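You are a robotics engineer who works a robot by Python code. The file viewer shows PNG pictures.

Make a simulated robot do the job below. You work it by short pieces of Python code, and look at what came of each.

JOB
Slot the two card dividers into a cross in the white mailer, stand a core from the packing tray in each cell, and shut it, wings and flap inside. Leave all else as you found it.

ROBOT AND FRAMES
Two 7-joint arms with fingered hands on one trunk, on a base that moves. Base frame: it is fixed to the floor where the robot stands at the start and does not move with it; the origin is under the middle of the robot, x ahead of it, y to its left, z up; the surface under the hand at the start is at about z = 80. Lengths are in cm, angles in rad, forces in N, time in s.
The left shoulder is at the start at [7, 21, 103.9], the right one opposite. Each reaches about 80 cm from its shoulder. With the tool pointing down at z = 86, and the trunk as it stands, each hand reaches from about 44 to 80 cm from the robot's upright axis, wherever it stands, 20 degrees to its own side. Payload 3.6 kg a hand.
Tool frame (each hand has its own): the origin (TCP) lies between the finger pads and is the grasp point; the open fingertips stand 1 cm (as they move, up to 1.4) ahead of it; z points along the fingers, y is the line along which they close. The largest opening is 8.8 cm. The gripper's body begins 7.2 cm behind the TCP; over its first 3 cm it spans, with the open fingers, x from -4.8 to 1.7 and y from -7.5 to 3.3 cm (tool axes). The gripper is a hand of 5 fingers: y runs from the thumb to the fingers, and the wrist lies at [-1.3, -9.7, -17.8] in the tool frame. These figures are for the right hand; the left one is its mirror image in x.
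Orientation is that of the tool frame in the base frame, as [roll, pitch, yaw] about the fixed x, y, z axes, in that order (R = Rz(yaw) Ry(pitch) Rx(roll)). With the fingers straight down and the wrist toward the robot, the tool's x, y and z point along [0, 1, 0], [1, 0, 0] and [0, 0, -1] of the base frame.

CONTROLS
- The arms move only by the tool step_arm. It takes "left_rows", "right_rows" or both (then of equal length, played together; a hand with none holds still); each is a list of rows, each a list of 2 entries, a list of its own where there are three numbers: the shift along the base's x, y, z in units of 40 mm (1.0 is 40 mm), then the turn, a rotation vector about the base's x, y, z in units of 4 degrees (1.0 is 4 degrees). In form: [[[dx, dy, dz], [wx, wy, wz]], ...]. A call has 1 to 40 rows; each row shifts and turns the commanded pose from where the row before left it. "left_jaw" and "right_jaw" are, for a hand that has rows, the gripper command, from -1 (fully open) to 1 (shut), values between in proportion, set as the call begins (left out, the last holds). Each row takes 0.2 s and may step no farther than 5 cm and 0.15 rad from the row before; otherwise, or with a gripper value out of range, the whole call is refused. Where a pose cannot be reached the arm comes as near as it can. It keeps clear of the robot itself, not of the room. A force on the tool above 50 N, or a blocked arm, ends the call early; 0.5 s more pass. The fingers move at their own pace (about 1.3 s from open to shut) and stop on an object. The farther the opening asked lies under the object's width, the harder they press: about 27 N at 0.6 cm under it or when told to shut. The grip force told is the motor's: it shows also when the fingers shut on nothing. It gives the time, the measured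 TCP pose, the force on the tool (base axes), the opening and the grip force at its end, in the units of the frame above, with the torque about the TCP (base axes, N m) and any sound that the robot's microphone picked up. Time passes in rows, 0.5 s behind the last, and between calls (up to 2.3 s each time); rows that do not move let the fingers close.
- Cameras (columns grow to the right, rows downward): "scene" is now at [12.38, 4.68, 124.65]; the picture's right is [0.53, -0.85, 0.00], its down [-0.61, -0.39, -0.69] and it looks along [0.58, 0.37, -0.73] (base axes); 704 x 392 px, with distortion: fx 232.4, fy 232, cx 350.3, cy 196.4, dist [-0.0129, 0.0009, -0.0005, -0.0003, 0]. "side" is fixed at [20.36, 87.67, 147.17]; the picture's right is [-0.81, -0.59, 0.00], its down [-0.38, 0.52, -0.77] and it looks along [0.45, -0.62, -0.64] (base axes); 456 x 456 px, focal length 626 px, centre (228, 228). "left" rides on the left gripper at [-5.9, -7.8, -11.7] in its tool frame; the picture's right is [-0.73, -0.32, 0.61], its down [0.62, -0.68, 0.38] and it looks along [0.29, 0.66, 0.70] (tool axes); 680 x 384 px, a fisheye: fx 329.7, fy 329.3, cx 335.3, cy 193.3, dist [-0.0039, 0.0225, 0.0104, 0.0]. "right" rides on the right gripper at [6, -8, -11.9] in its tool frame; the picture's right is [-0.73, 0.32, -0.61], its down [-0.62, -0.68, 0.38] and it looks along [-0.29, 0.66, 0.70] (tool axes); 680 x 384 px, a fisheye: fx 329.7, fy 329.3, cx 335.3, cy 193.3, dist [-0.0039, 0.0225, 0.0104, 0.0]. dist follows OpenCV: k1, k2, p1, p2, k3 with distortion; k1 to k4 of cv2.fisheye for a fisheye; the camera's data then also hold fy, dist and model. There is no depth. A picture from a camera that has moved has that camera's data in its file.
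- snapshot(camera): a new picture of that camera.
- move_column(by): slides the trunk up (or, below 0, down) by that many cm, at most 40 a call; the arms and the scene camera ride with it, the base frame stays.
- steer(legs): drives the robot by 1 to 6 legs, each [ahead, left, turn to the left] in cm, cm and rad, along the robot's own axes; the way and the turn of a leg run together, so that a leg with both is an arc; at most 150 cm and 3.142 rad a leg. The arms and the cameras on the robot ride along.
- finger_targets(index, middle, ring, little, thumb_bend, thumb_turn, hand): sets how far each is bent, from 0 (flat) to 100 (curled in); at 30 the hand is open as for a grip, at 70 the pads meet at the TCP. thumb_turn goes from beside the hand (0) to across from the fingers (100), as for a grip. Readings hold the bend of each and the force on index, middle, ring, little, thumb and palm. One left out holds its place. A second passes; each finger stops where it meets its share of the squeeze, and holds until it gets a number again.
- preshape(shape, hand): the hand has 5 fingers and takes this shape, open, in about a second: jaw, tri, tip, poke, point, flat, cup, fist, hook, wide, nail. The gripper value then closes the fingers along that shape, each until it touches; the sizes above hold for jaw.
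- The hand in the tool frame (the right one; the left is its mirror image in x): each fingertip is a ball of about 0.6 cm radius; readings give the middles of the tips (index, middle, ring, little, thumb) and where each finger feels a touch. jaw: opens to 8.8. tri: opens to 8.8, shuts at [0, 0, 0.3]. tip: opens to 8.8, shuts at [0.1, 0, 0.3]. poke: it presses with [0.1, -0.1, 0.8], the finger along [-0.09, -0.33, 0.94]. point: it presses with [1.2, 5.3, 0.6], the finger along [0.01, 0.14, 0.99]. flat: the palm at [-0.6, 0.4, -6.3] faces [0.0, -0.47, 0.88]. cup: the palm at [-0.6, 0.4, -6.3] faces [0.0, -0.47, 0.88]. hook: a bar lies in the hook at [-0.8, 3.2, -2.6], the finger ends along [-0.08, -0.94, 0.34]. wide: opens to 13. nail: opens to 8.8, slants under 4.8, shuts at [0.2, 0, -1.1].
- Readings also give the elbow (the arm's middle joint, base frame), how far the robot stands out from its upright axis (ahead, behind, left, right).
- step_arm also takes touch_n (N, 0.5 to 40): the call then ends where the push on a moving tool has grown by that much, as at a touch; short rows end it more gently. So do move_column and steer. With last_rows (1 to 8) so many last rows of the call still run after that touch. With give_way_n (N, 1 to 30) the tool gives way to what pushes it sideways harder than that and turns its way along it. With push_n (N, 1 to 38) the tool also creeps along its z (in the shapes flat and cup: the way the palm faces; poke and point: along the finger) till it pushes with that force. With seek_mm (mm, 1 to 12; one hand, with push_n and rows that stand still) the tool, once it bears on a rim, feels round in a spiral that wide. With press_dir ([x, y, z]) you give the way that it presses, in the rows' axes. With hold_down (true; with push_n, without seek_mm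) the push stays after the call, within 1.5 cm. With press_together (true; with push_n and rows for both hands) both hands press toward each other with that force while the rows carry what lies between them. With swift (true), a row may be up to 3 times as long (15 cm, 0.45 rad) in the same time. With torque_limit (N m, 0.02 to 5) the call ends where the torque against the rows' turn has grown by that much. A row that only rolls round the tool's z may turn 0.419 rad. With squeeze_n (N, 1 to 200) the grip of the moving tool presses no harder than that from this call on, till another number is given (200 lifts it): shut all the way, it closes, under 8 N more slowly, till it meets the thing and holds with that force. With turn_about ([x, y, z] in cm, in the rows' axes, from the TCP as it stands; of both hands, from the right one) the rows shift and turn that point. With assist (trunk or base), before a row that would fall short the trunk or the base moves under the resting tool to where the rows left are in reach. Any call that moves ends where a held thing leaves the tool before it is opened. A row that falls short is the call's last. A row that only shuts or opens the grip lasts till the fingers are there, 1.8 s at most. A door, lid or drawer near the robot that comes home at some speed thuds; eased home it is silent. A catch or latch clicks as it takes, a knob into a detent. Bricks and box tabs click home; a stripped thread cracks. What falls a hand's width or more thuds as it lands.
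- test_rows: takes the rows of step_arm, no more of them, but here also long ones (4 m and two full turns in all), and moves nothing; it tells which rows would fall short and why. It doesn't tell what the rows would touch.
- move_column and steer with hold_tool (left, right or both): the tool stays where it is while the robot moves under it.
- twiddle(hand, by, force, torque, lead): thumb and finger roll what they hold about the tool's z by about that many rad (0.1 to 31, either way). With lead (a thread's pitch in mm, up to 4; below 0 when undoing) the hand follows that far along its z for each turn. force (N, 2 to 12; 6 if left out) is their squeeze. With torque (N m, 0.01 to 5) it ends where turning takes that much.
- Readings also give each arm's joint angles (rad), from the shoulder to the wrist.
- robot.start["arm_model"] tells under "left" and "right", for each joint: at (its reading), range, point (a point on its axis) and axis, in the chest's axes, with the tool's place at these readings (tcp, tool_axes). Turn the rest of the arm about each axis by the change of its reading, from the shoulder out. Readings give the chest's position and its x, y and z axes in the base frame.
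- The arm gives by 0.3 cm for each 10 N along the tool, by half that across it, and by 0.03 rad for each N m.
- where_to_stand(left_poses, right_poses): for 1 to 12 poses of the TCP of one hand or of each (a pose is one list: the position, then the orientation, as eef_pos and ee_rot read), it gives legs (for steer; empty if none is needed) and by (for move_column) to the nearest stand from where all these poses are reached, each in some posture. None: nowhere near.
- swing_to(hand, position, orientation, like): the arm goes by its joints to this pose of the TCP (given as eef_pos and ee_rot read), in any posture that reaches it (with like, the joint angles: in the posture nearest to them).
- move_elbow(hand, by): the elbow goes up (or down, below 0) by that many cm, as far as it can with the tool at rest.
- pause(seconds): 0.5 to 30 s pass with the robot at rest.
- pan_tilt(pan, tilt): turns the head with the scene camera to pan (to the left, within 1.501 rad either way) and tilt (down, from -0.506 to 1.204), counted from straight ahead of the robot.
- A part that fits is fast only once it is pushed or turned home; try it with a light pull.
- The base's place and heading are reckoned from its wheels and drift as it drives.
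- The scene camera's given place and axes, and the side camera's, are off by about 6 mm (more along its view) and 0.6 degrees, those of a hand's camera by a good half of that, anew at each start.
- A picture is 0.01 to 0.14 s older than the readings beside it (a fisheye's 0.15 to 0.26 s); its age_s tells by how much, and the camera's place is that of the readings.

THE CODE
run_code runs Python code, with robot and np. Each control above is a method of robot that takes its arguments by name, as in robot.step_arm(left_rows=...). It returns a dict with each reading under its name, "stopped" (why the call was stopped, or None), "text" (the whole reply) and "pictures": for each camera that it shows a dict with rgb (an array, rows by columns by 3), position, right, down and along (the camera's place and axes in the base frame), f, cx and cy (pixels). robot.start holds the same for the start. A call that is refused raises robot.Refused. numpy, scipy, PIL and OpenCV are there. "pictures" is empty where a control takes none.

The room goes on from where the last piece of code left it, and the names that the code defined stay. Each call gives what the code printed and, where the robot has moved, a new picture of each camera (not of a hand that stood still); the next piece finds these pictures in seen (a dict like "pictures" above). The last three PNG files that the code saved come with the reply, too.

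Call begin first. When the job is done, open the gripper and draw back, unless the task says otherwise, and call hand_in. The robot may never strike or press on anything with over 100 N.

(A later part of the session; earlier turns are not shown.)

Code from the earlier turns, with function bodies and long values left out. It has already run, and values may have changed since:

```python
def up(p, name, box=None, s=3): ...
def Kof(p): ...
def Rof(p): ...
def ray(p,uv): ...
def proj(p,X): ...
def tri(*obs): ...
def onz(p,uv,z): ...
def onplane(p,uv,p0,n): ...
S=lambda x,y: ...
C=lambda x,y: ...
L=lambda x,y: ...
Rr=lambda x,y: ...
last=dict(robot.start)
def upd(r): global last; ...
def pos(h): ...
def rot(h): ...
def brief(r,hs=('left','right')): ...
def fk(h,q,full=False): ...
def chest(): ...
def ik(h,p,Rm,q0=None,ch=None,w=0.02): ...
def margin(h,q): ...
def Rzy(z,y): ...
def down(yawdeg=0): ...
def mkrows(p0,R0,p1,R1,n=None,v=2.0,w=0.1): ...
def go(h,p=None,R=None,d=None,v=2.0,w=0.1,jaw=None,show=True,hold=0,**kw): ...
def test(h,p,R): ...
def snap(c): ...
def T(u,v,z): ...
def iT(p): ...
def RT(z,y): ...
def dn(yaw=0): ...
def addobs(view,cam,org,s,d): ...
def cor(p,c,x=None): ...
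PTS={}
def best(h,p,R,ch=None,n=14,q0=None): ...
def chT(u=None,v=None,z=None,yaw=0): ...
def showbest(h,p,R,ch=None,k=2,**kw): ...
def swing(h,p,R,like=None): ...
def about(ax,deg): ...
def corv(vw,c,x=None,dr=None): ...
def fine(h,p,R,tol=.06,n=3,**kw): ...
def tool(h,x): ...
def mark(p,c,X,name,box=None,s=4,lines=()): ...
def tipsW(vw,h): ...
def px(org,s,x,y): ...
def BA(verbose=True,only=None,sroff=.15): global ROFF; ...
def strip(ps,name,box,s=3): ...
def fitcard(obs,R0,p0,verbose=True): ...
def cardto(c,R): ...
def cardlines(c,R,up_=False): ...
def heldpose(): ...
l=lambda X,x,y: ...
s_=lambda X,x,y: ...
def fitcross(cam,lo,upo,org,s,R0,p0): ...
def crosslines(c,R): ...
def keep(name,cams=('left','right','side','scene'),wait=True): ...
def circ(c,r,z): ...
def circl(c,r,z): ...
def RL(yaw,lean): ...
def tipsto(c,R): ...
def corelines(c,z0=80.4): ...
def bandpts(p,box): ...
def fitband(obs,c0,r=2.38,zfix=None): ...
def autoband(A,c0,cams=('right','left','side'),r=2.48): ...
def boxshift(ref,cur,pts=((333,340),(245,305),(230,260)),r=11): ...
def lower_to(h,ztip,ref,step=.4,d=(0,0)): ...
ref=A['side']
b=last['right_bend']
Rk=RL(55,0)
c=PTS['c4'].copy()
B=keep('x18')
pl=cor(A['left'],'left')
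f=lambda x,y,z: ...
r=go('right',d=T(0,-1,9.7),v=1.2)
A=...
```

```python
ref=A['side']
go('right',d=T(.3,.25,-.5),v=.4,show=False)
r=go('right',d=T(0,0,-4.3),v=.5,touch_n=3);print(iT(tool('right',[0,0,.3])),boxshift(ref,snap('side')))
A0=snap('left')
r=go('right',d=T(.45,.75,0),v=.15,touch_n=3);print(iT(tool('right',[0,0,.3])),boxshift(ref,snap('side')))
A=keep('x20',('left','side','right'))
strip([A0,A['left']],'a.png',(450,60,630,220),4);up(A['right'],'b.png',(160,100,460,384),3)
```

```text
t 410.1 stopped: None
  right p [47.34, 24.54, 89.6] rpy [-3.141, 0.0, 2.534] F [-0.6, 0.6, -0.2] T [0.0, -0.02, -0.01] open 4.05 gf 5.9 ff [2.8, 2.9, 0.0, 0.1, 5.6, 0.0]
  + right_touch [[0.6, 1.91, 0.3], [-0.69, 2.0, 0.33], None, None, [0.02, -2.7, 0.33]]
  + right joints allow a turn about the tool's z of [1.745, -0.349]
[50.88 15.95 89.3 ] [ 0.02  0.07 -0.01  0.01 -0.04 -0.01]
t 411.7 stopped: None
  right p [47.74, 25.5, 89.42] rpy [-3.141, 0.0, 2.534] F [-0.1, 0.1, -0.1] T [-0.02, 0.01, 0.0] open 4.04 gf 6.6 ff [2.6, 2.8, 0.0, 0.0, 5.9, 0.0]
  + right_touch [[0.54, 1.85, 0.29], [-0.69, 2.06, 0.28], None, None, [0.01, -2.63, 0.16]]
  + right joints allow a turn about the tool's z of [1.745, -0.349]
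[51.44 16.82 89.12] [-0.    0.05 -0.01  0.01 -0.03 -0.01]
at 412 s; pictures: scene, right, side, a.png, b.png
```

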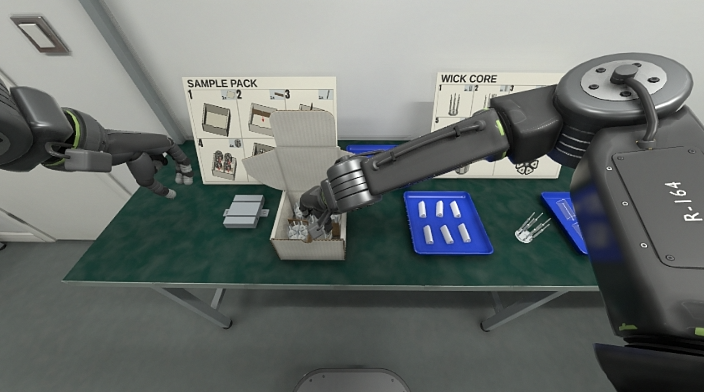

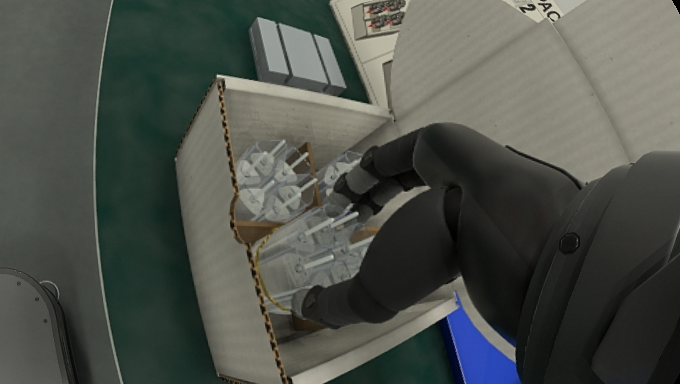

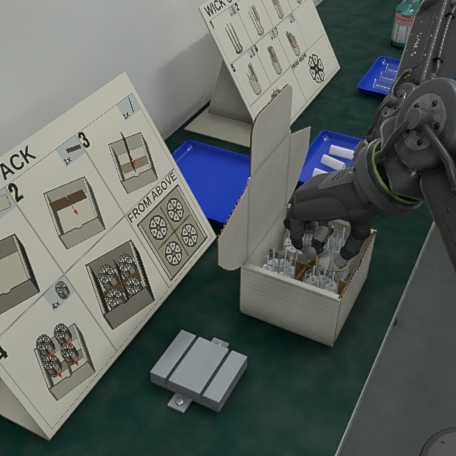

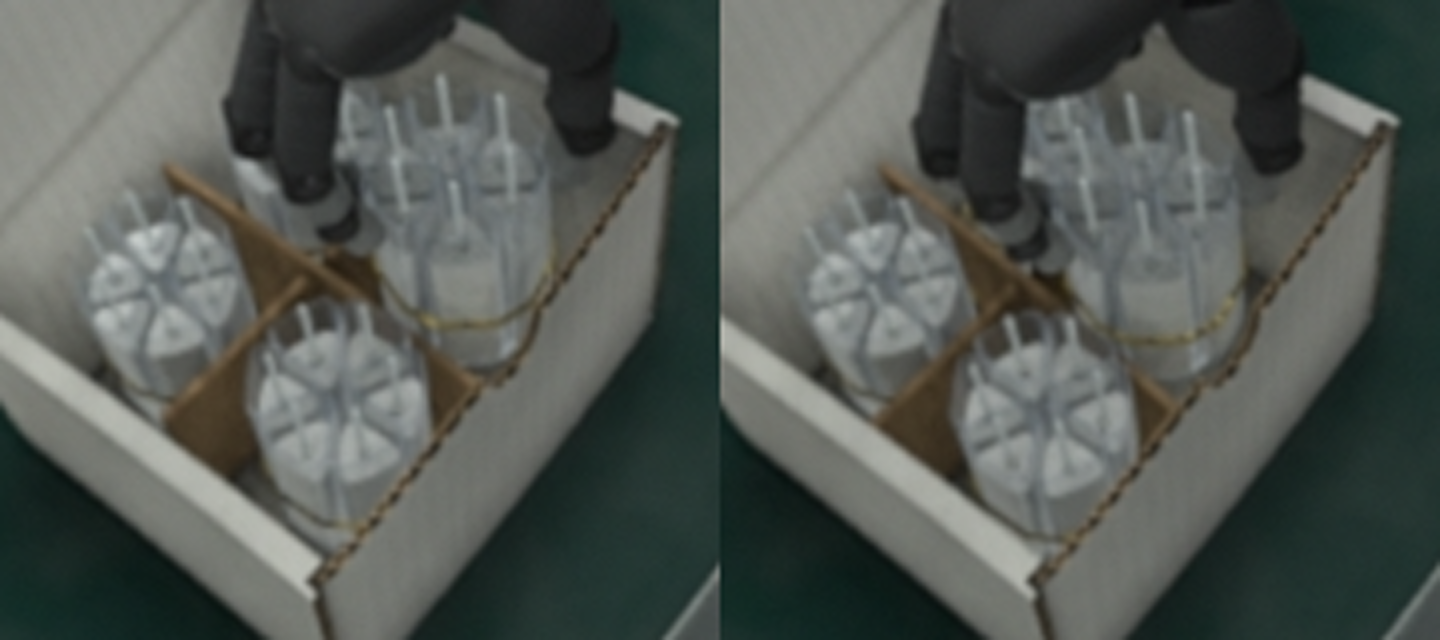

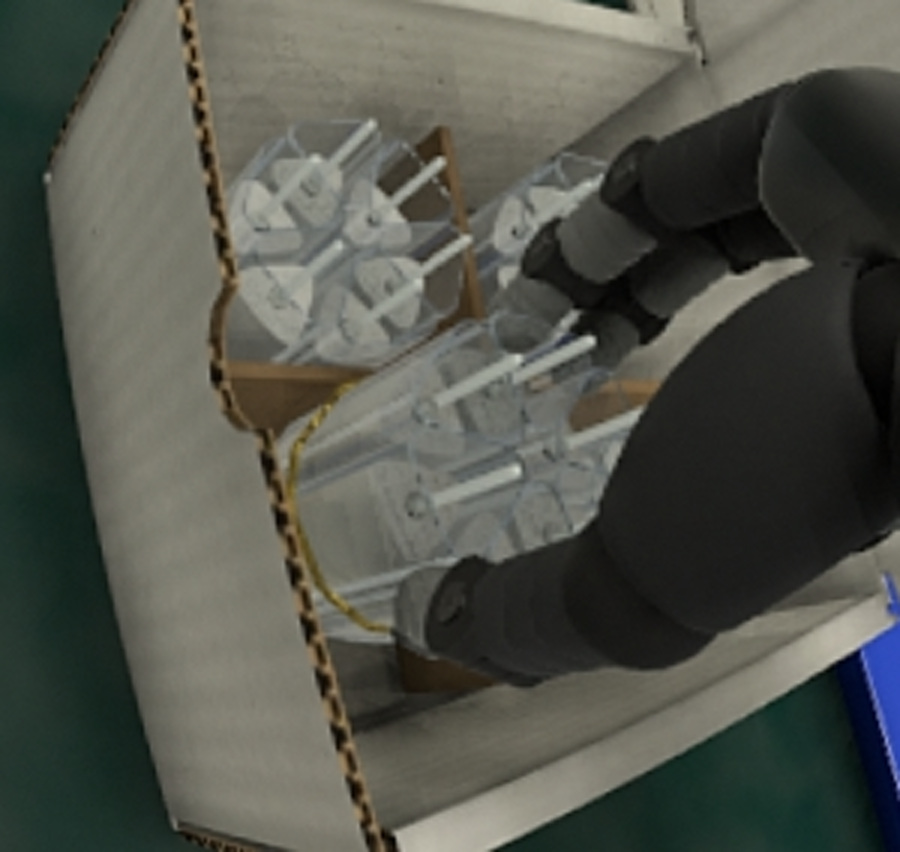

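```python
P=keep('x21')
up(P['left'],'a.png',(400,20,660,270),4)
up(P['side'],'b.png',(150,130,400,400),4)
up(P['right'],'c.png',None,2)
print(iT(tool('right',[0,0,.3])),last['right_finger forces'])
```

```text
[51.45 16.82 89.15] [2.7, 2.9, 0.0, 0.0, 5.6, 0.0]
at 413 s; pictures: scene, side, a.png, b.png, c.png
```

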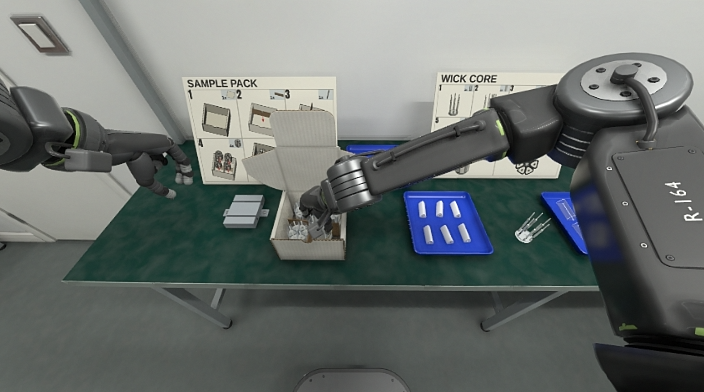

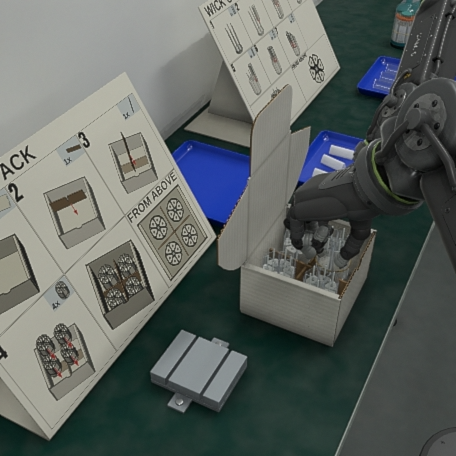

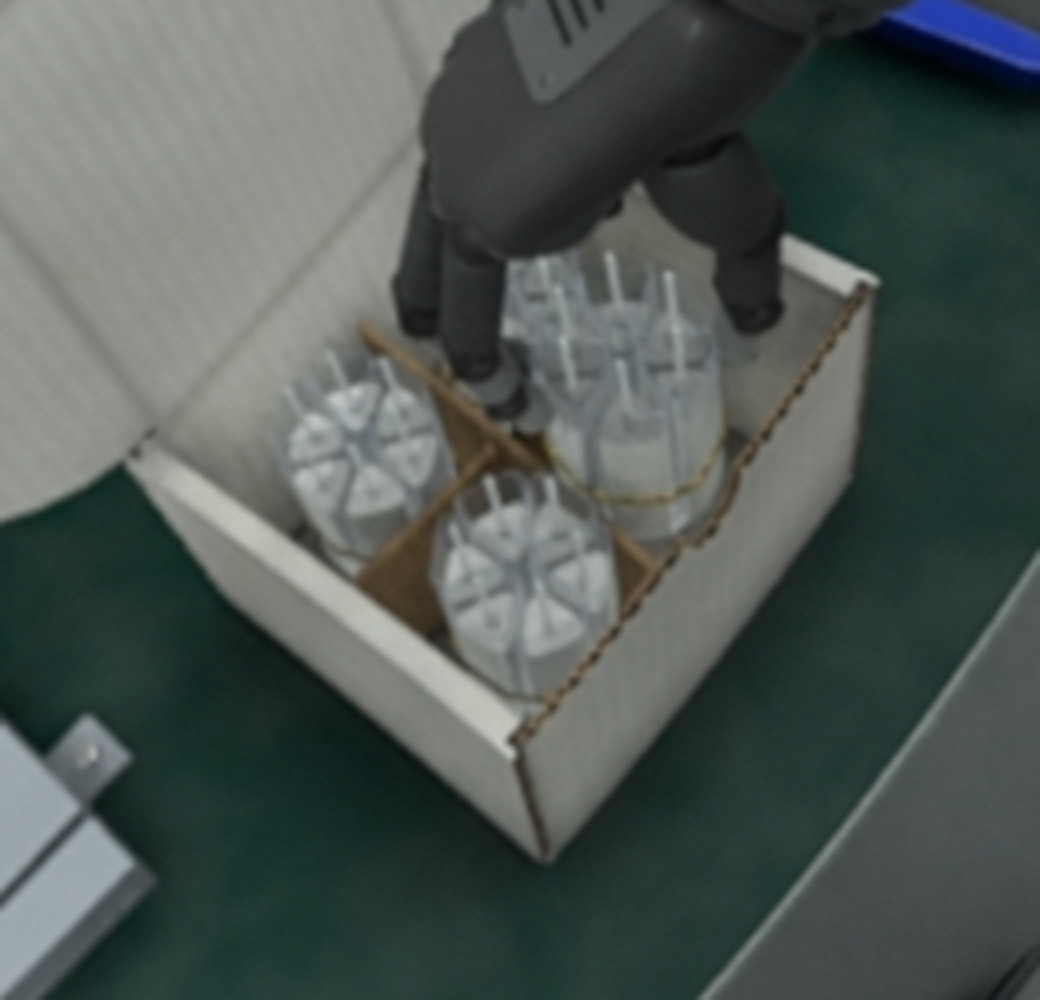

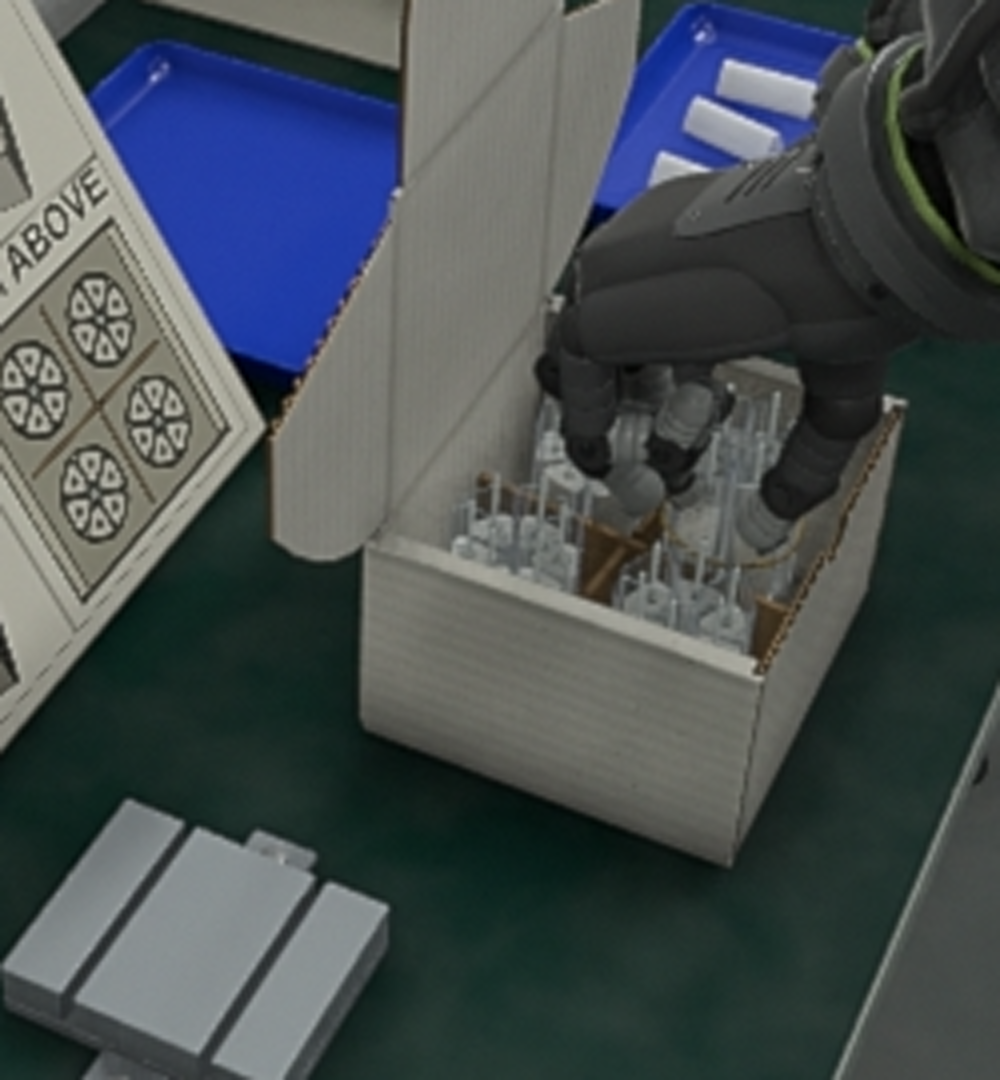

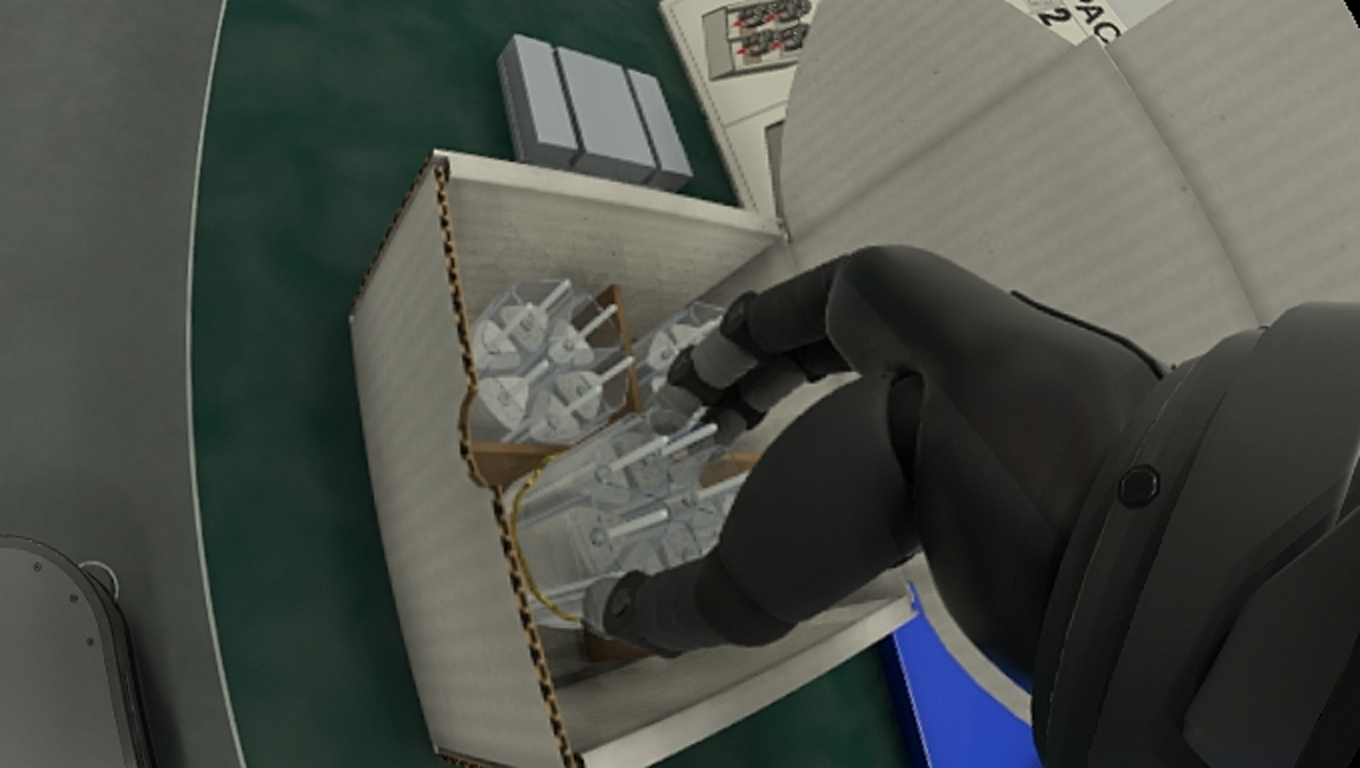

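```python
ref=P['side']
go('right',d=T(-.1,-.2,0),v=.2,show=False)
print(lower_to('right',87.0,ref,step=.5))
P=keep('x22')
up(P['left'],'a.png',(400,20,660,270),4)
up(P['side'],'b.png',(150,130,400,400),4)
```

```text
[51.3  16.48 88.59] [2.7 2.9 0.  0.  5.7 0. ] box px [ 0.01  0.03  0.02  0.02 -0.01  0.  ] [-0.04, -0.2, -0.65] None
[51.51 16.51 88.34] [2.7 2.9 0.  0.  5.7 0. ] box px [ 0.03  0.02  0.01 -0.   -0.02 -0.01] [0.22, 0.14, -0.2] None
[51.22 16.43 87.73] [2.7 2.9 0.  0.1 5.7 0.1] box px [ 0.06  0.04  0.01 -0.01 -0.   -0.  ] [0.31, 0.3, -0.35] None
[51.28 16.65 87.24] [2.8 2.9 0.  0.  5.7 0.1] box px [0.06 0.04 0.02 0.02 0.01 0.01] [0.0, -0.17, -0.12] None
[51.27 16.57 87.02] [2.8 2.9 0.  0.1 5.8 0. ] box px [0.04 0.06 0.02 0.03 0.02 0.01] [0.07, -0.16, -0.34] None
done
at 421 s; pictures: scene, right, side, a.png, b.png
```

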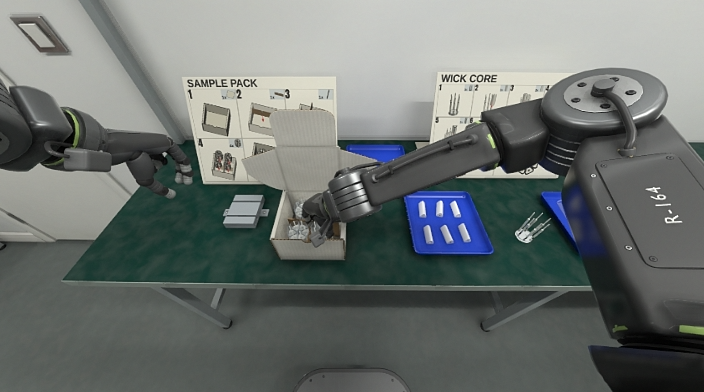

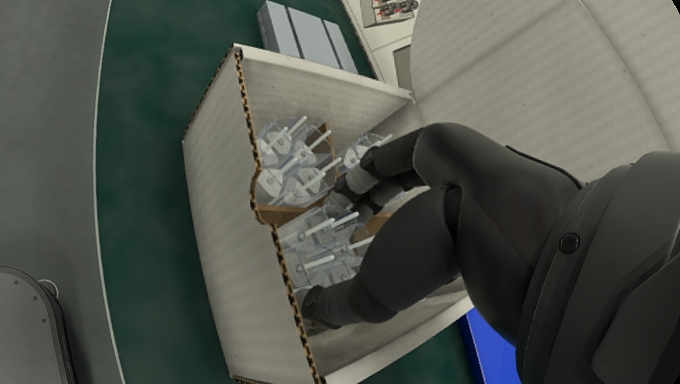

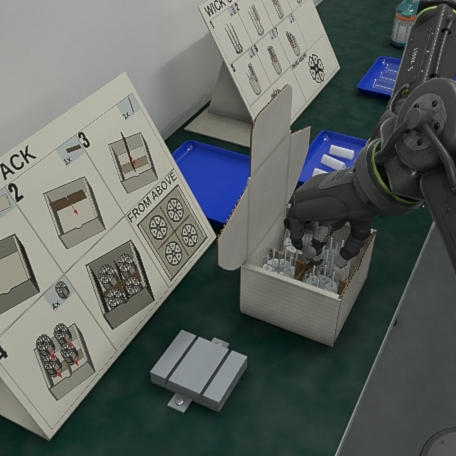

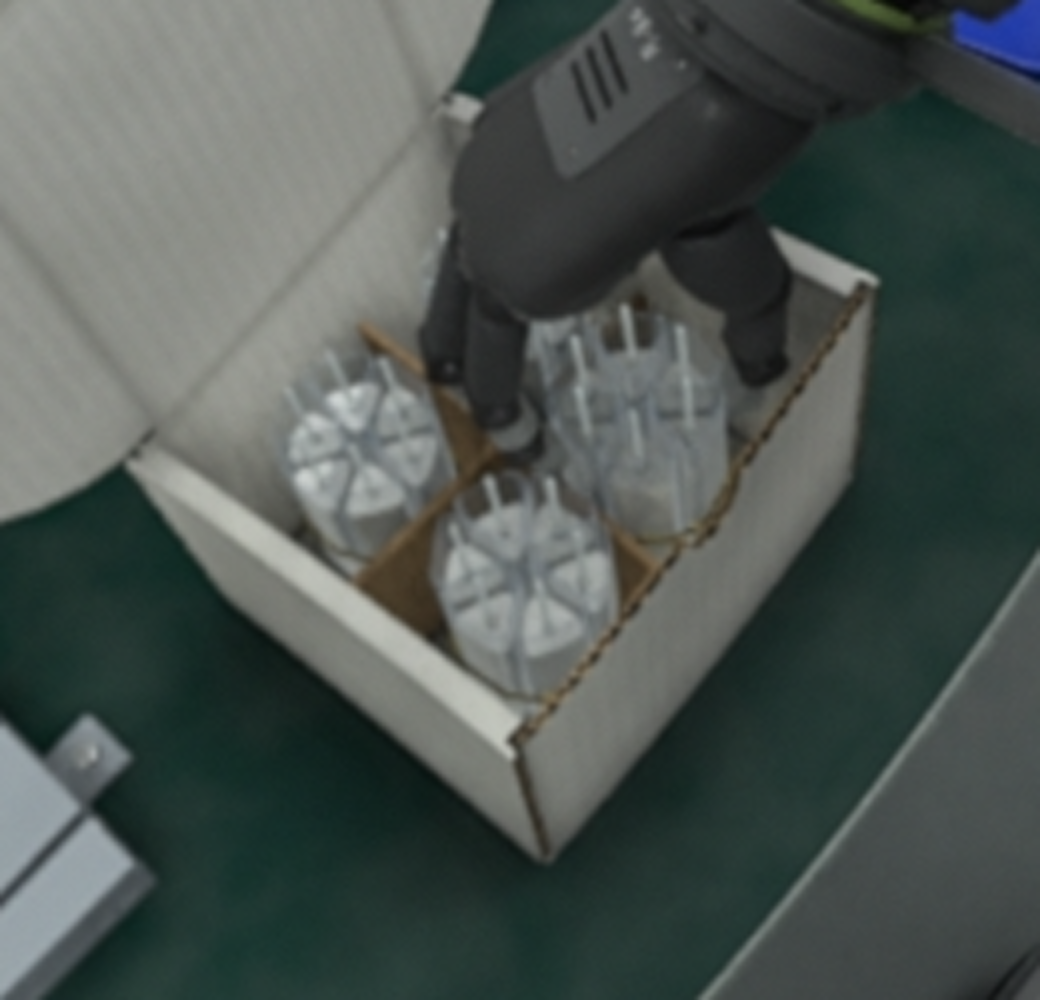

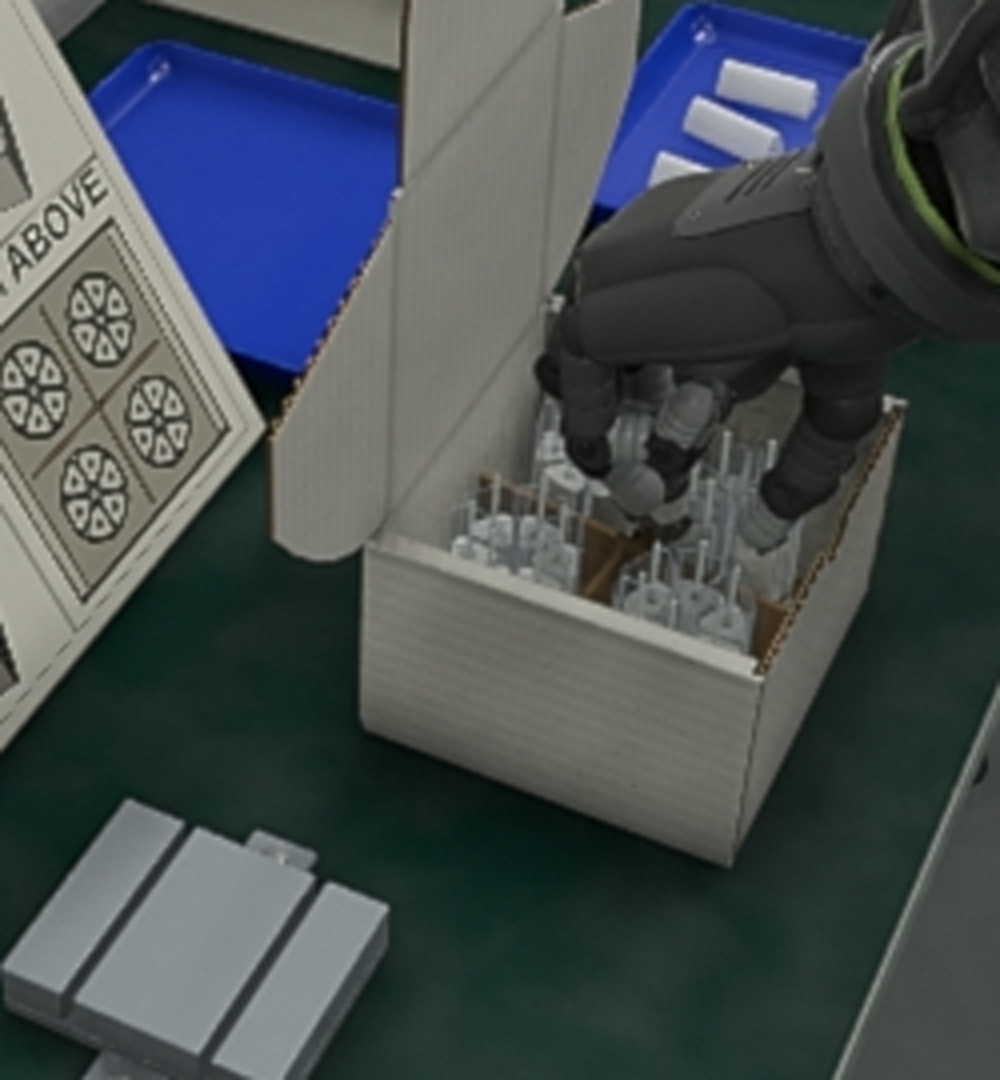

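```python
print(lower_to('right',86.6,ref,step=.4))
r=upd(robot.finger_targets(hand='right',thumb_bend=last['right_bend'][4]-6)); brief(r,('right',))
print(boxshift(ref,snap('side')))
P=keep('x23')
up(P['left'],'a.png',(400,20,660,270),4)
up(P['right'],'b.png',(200,60,500,384),3)
```

```text
[51.18 16.59 86.62] [4.  3.2 0.1 0.  5.6 0. ] box px [ 0.01  0.08  0.03  0.   -0.    0.02] [0.09, -0.22, 0.68] None
done
t 423.1 stopped: None
  right p [47.53, 25.22, 86.91] rpy [-3.141, -0.001, 2.526] F [-0.1, 0.4, 0.4] T [0.01, -0.02, 0.02] open 4.65 gf 0.4 ff [1.0, 0.1, 0.1, 0.1, 0.0, 0.0]
  + left_mean force [-0.04, 0.12, -0.13]
  + right_mean force [0.38, -0.02, 1.38]
  + right_touch [[0.99, 2.4, 1.02], None, None, None, None]
[0.05 0.12 0.03 0.04 0.02 0.02]
at 424 s; pictures: scene, right, side, a.png, b.png
```

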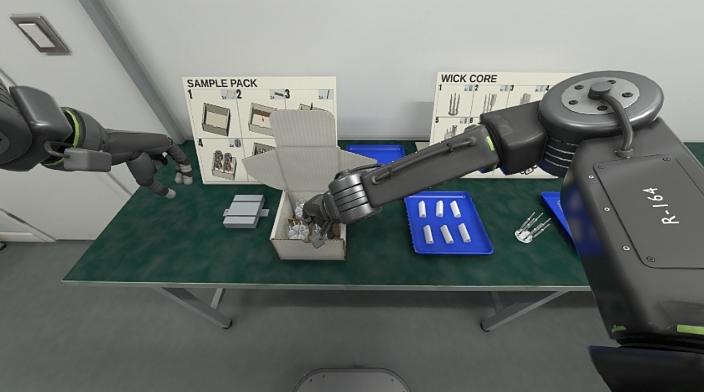

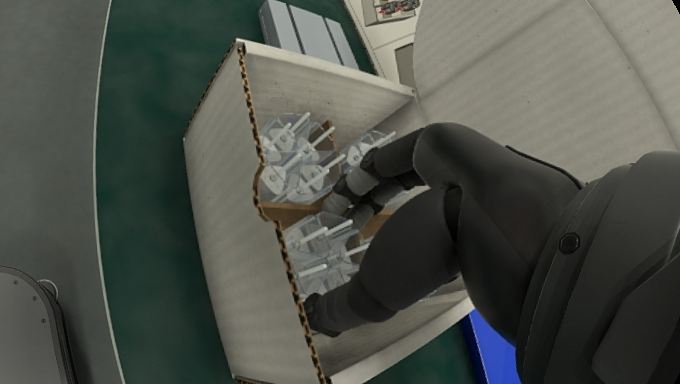

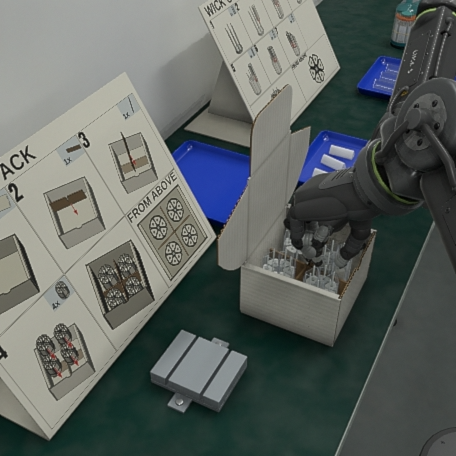

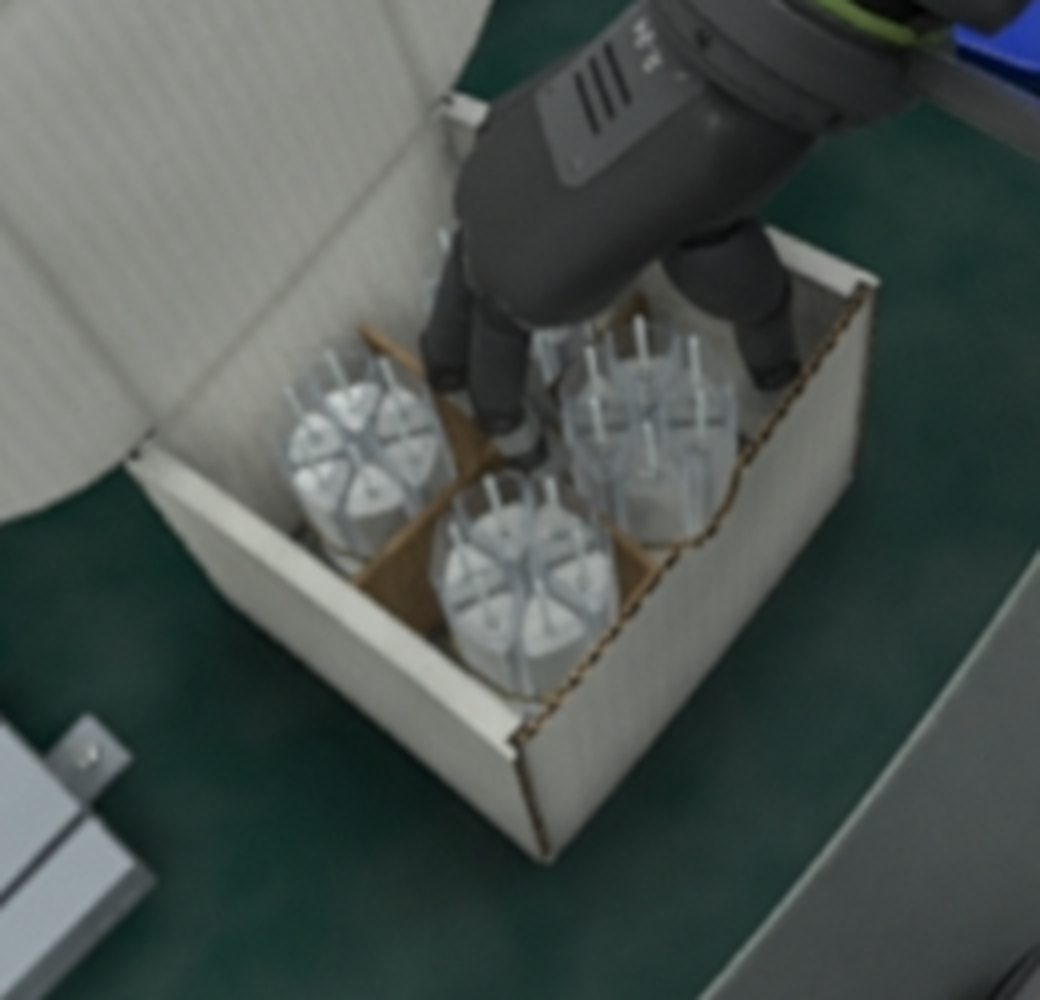

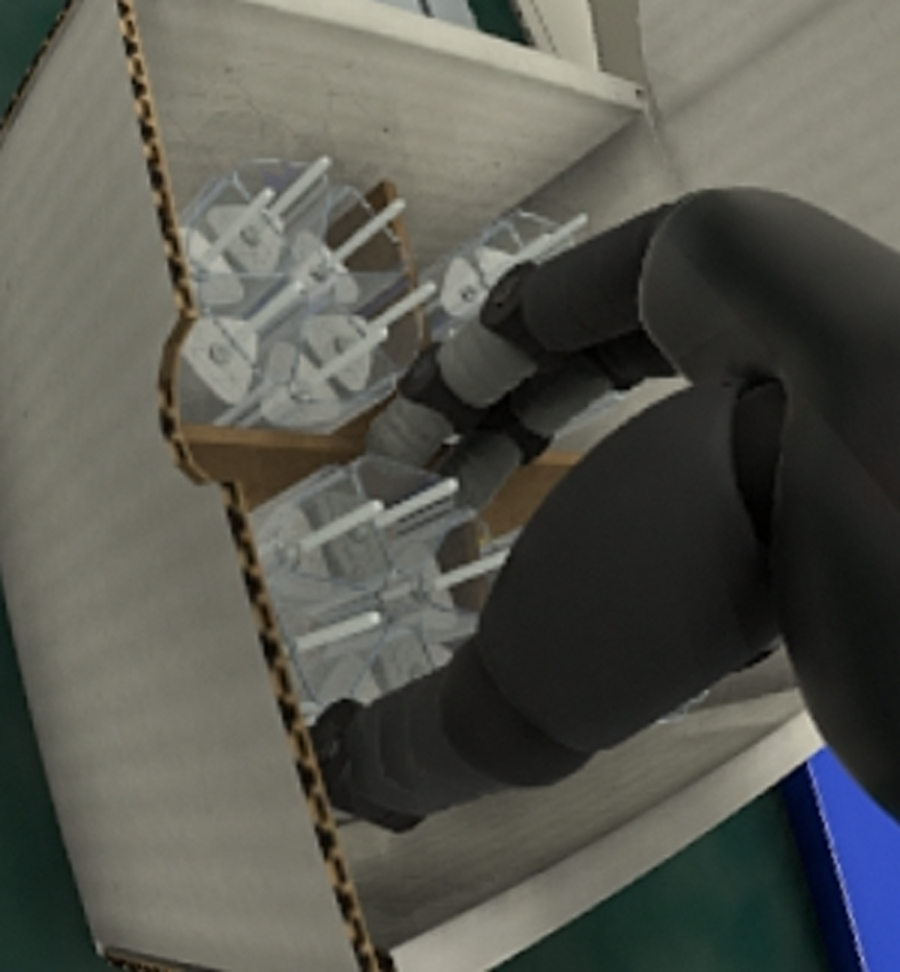

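```python
go('right',d=T(0,0,3.5),v=.4)
print(boxshift(ref,snap('side')))
go('right',d=T(-1,0,7),v=1)
P=keep('x24')
print(boxshift(ref,P['side']))
up(P['left'],'a.png',(400,20,660,270),4)
up(P['right'],'b.png',(200,60,500,384),3)
up(P['side'],'c.png',(200,180,400,370),5)
```

```text
t 425.8 stopped: None
  right p [47.69, 25.09, 90.43] rpy [-3.139, -0.001, 2.526] F [0.0, -0.9, -0.4] T [0.01, -0.03, -0.01] open 4.53 gf 0.0 ff [0.0, 0.1, 0.0, 0.1, 0.0, 0.0]
  + right joints allow a turn about the tool's z of [1.745, -0.349]
[ 0.01 -0.03  0.02  0.   -0.01 -0.02]
t 427.9 stopped: None
  right p [46.56, 25.0, 97.41] rpy [-3.139, -0.001, 2.526] F [-0.8, 0.0, 0.0] T [0.03, 0.0, 0.0] open 4.53 gf 0.0 ff [0.1, 0.0, 0.1, 0.1, 0.1, 0.0]
  + right joints allow a turn about the tool's z of [1.571, -1.92]
[ 0.04 -0.03  0.01  0.02  0.01  0.  ]
at 428 s; pictures: scene, right, side, a.png, b.png, c.png
```

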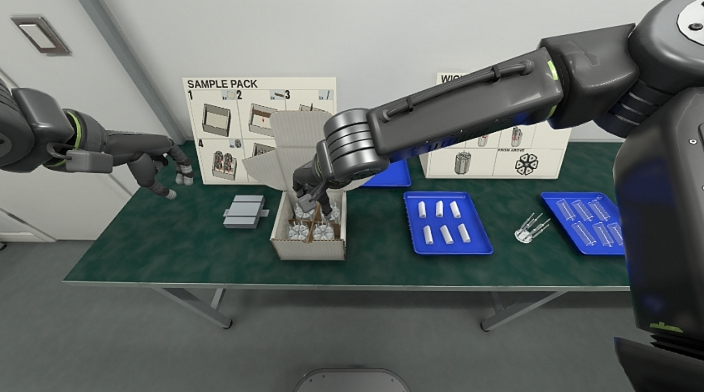

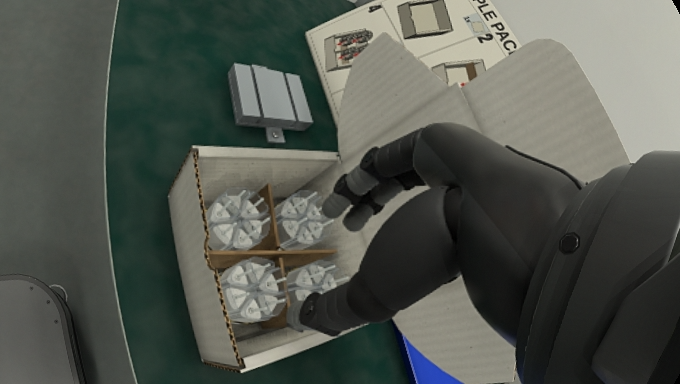

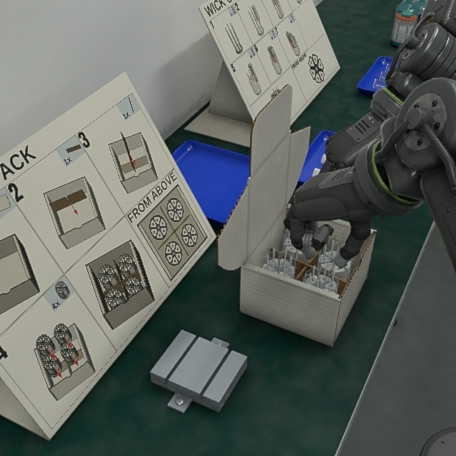

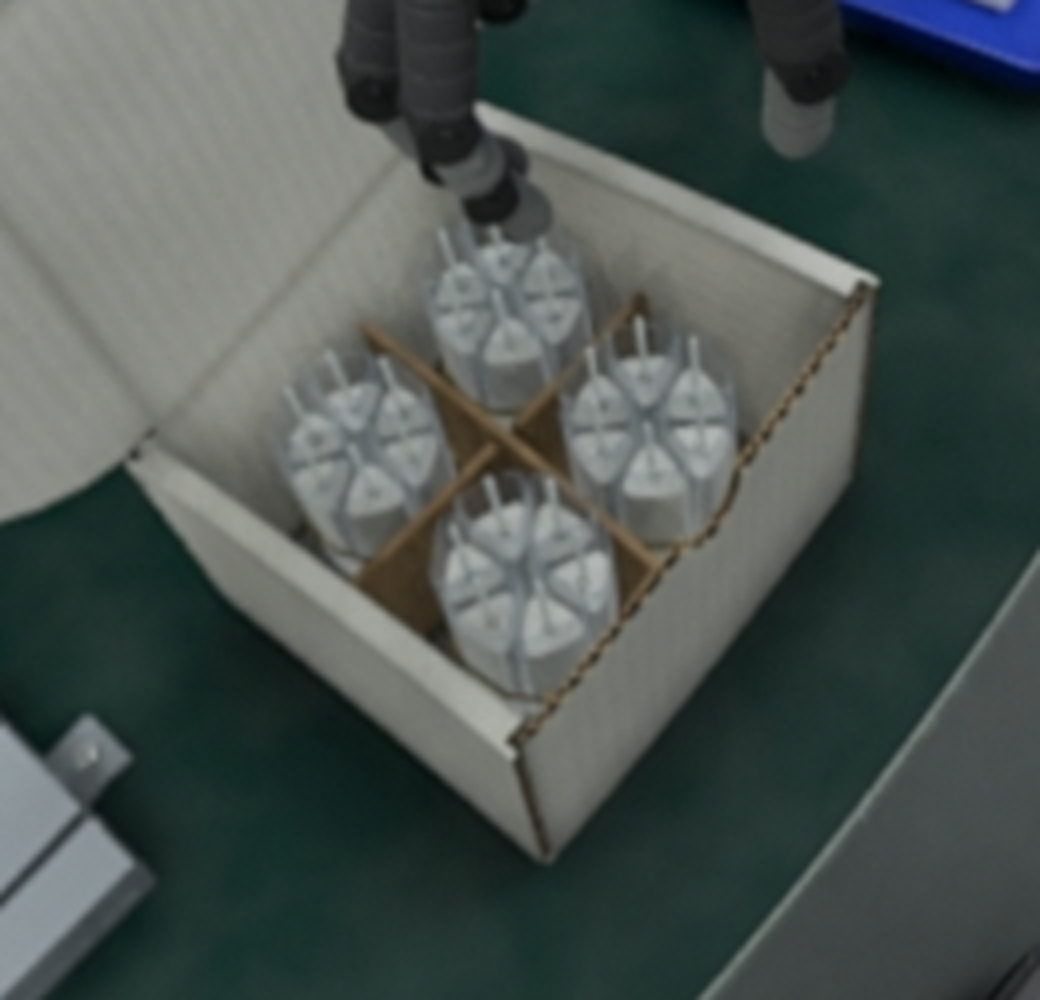

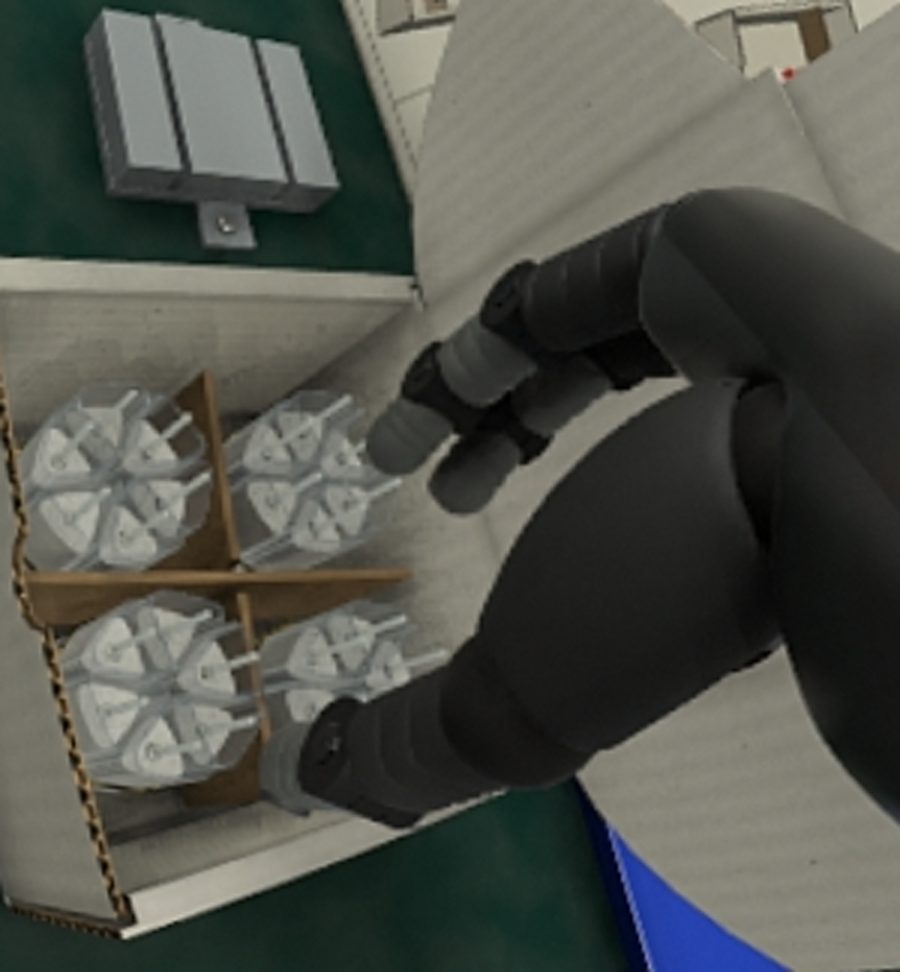

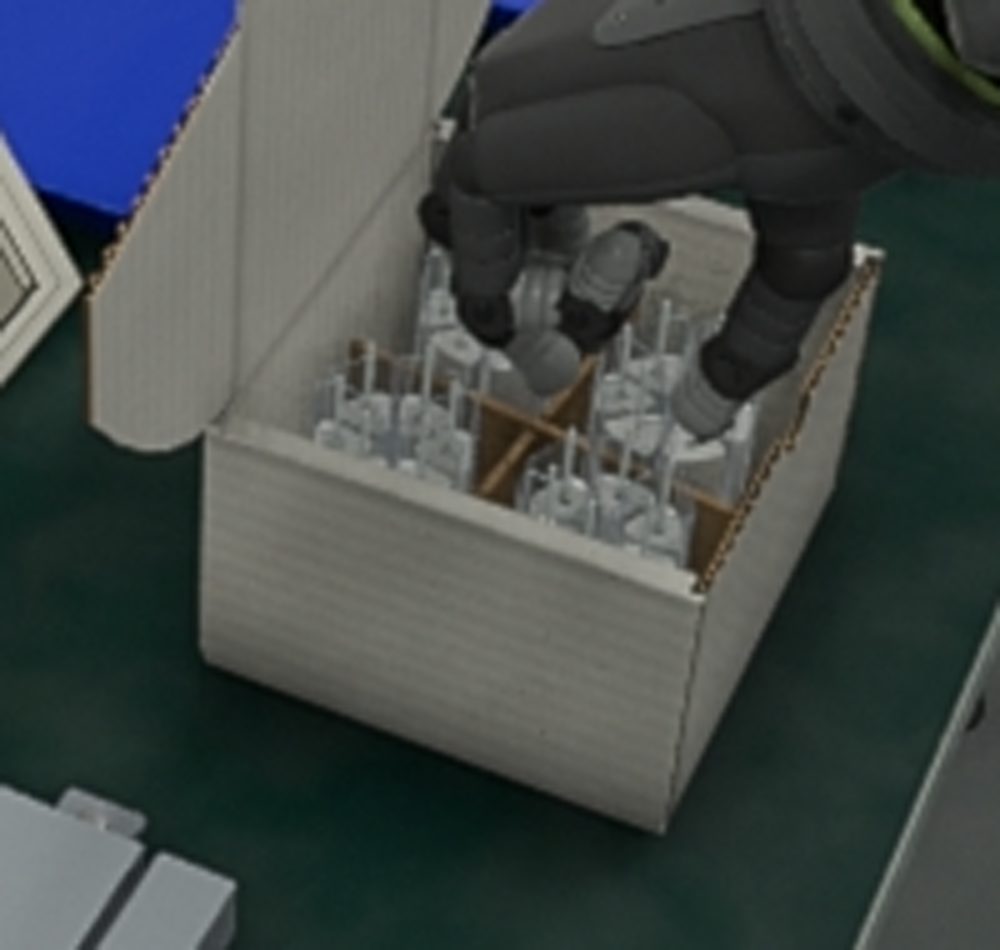

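```python
print(iT(pos('right')),iT(pos('left')))
p=T(52.5,20.5,99);R=RL(50,0)
print(test('right',p,R))
print(iT(p+R.apply([6,-8,-11.9])))
```

```text
[50.21 16.53 97.44] [ 46.91  36.82 105.89]
every row is in reach
right fingertips at the last pose, as now bent (base frame): [[48.7, 31.6, 98.6], [50.1, 31.1, 98.7], [49.9, 27.9, 104.5], [50.6, 27.4, 104.9], [46.4, 26.0, 98.6]]
{'stopped': None, 'text': 'every row is in reach\nright fingertips at the last pose, as now bent (base frame): [[48.7, 31.6, 98.6], [50.1, 31.1, 98.7], [49.9, 27.9, 104.5], [50.6, 27.4, 104.9], [46.4, 26.0, 98.6]]', 'every row is in reach': '', 'right fingertips at the last pose, as now bent (base frame)': [[48.7, 31.6, 98.6], [50.1, 31.1, 98.7], [49.9, 27.9, 104.5], [50.6, 27.4, 104.9], [46.4, 26.0, 98.6]], 'pictures': {}}
[ 42.76  18.23 110.9 ]
at 428 s; pictures: scene, side
```

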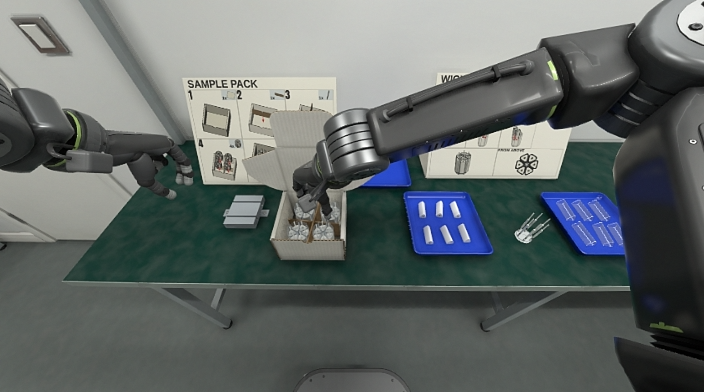

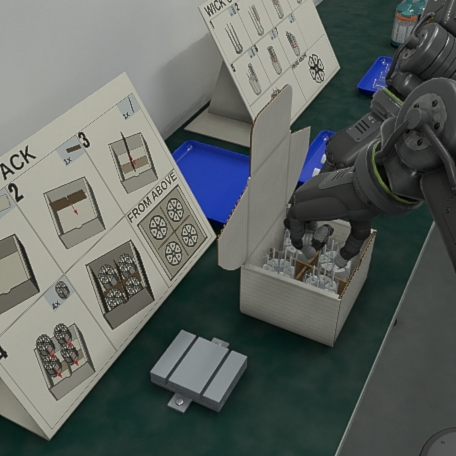

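```python
go('right',T(53.5,23,102),RL(65,0),v=1.5)
P=keep('x25')
up(P['left'],'a.png',(400,20,660,270),4)
up(P['right'],'b.png',(130,130,400,384),4)
```

```text
t 430.1 stopped: None
  right p [48.44, 32.08, 102.09] rpy [-3.14, 0.0, 2.884] F [0.1, 0.6, 0.4] T [0.0, -0.02, 0.01] open 4.53 gf 0.1 ff [0.0, 0.0, 0.1, 0.0, 0.0, 0.0]
  + right joints allow a turn about the tool's z of [1.571, -1.222]
at 431 s; pictures: scene, right, side, a.png, b.png
```

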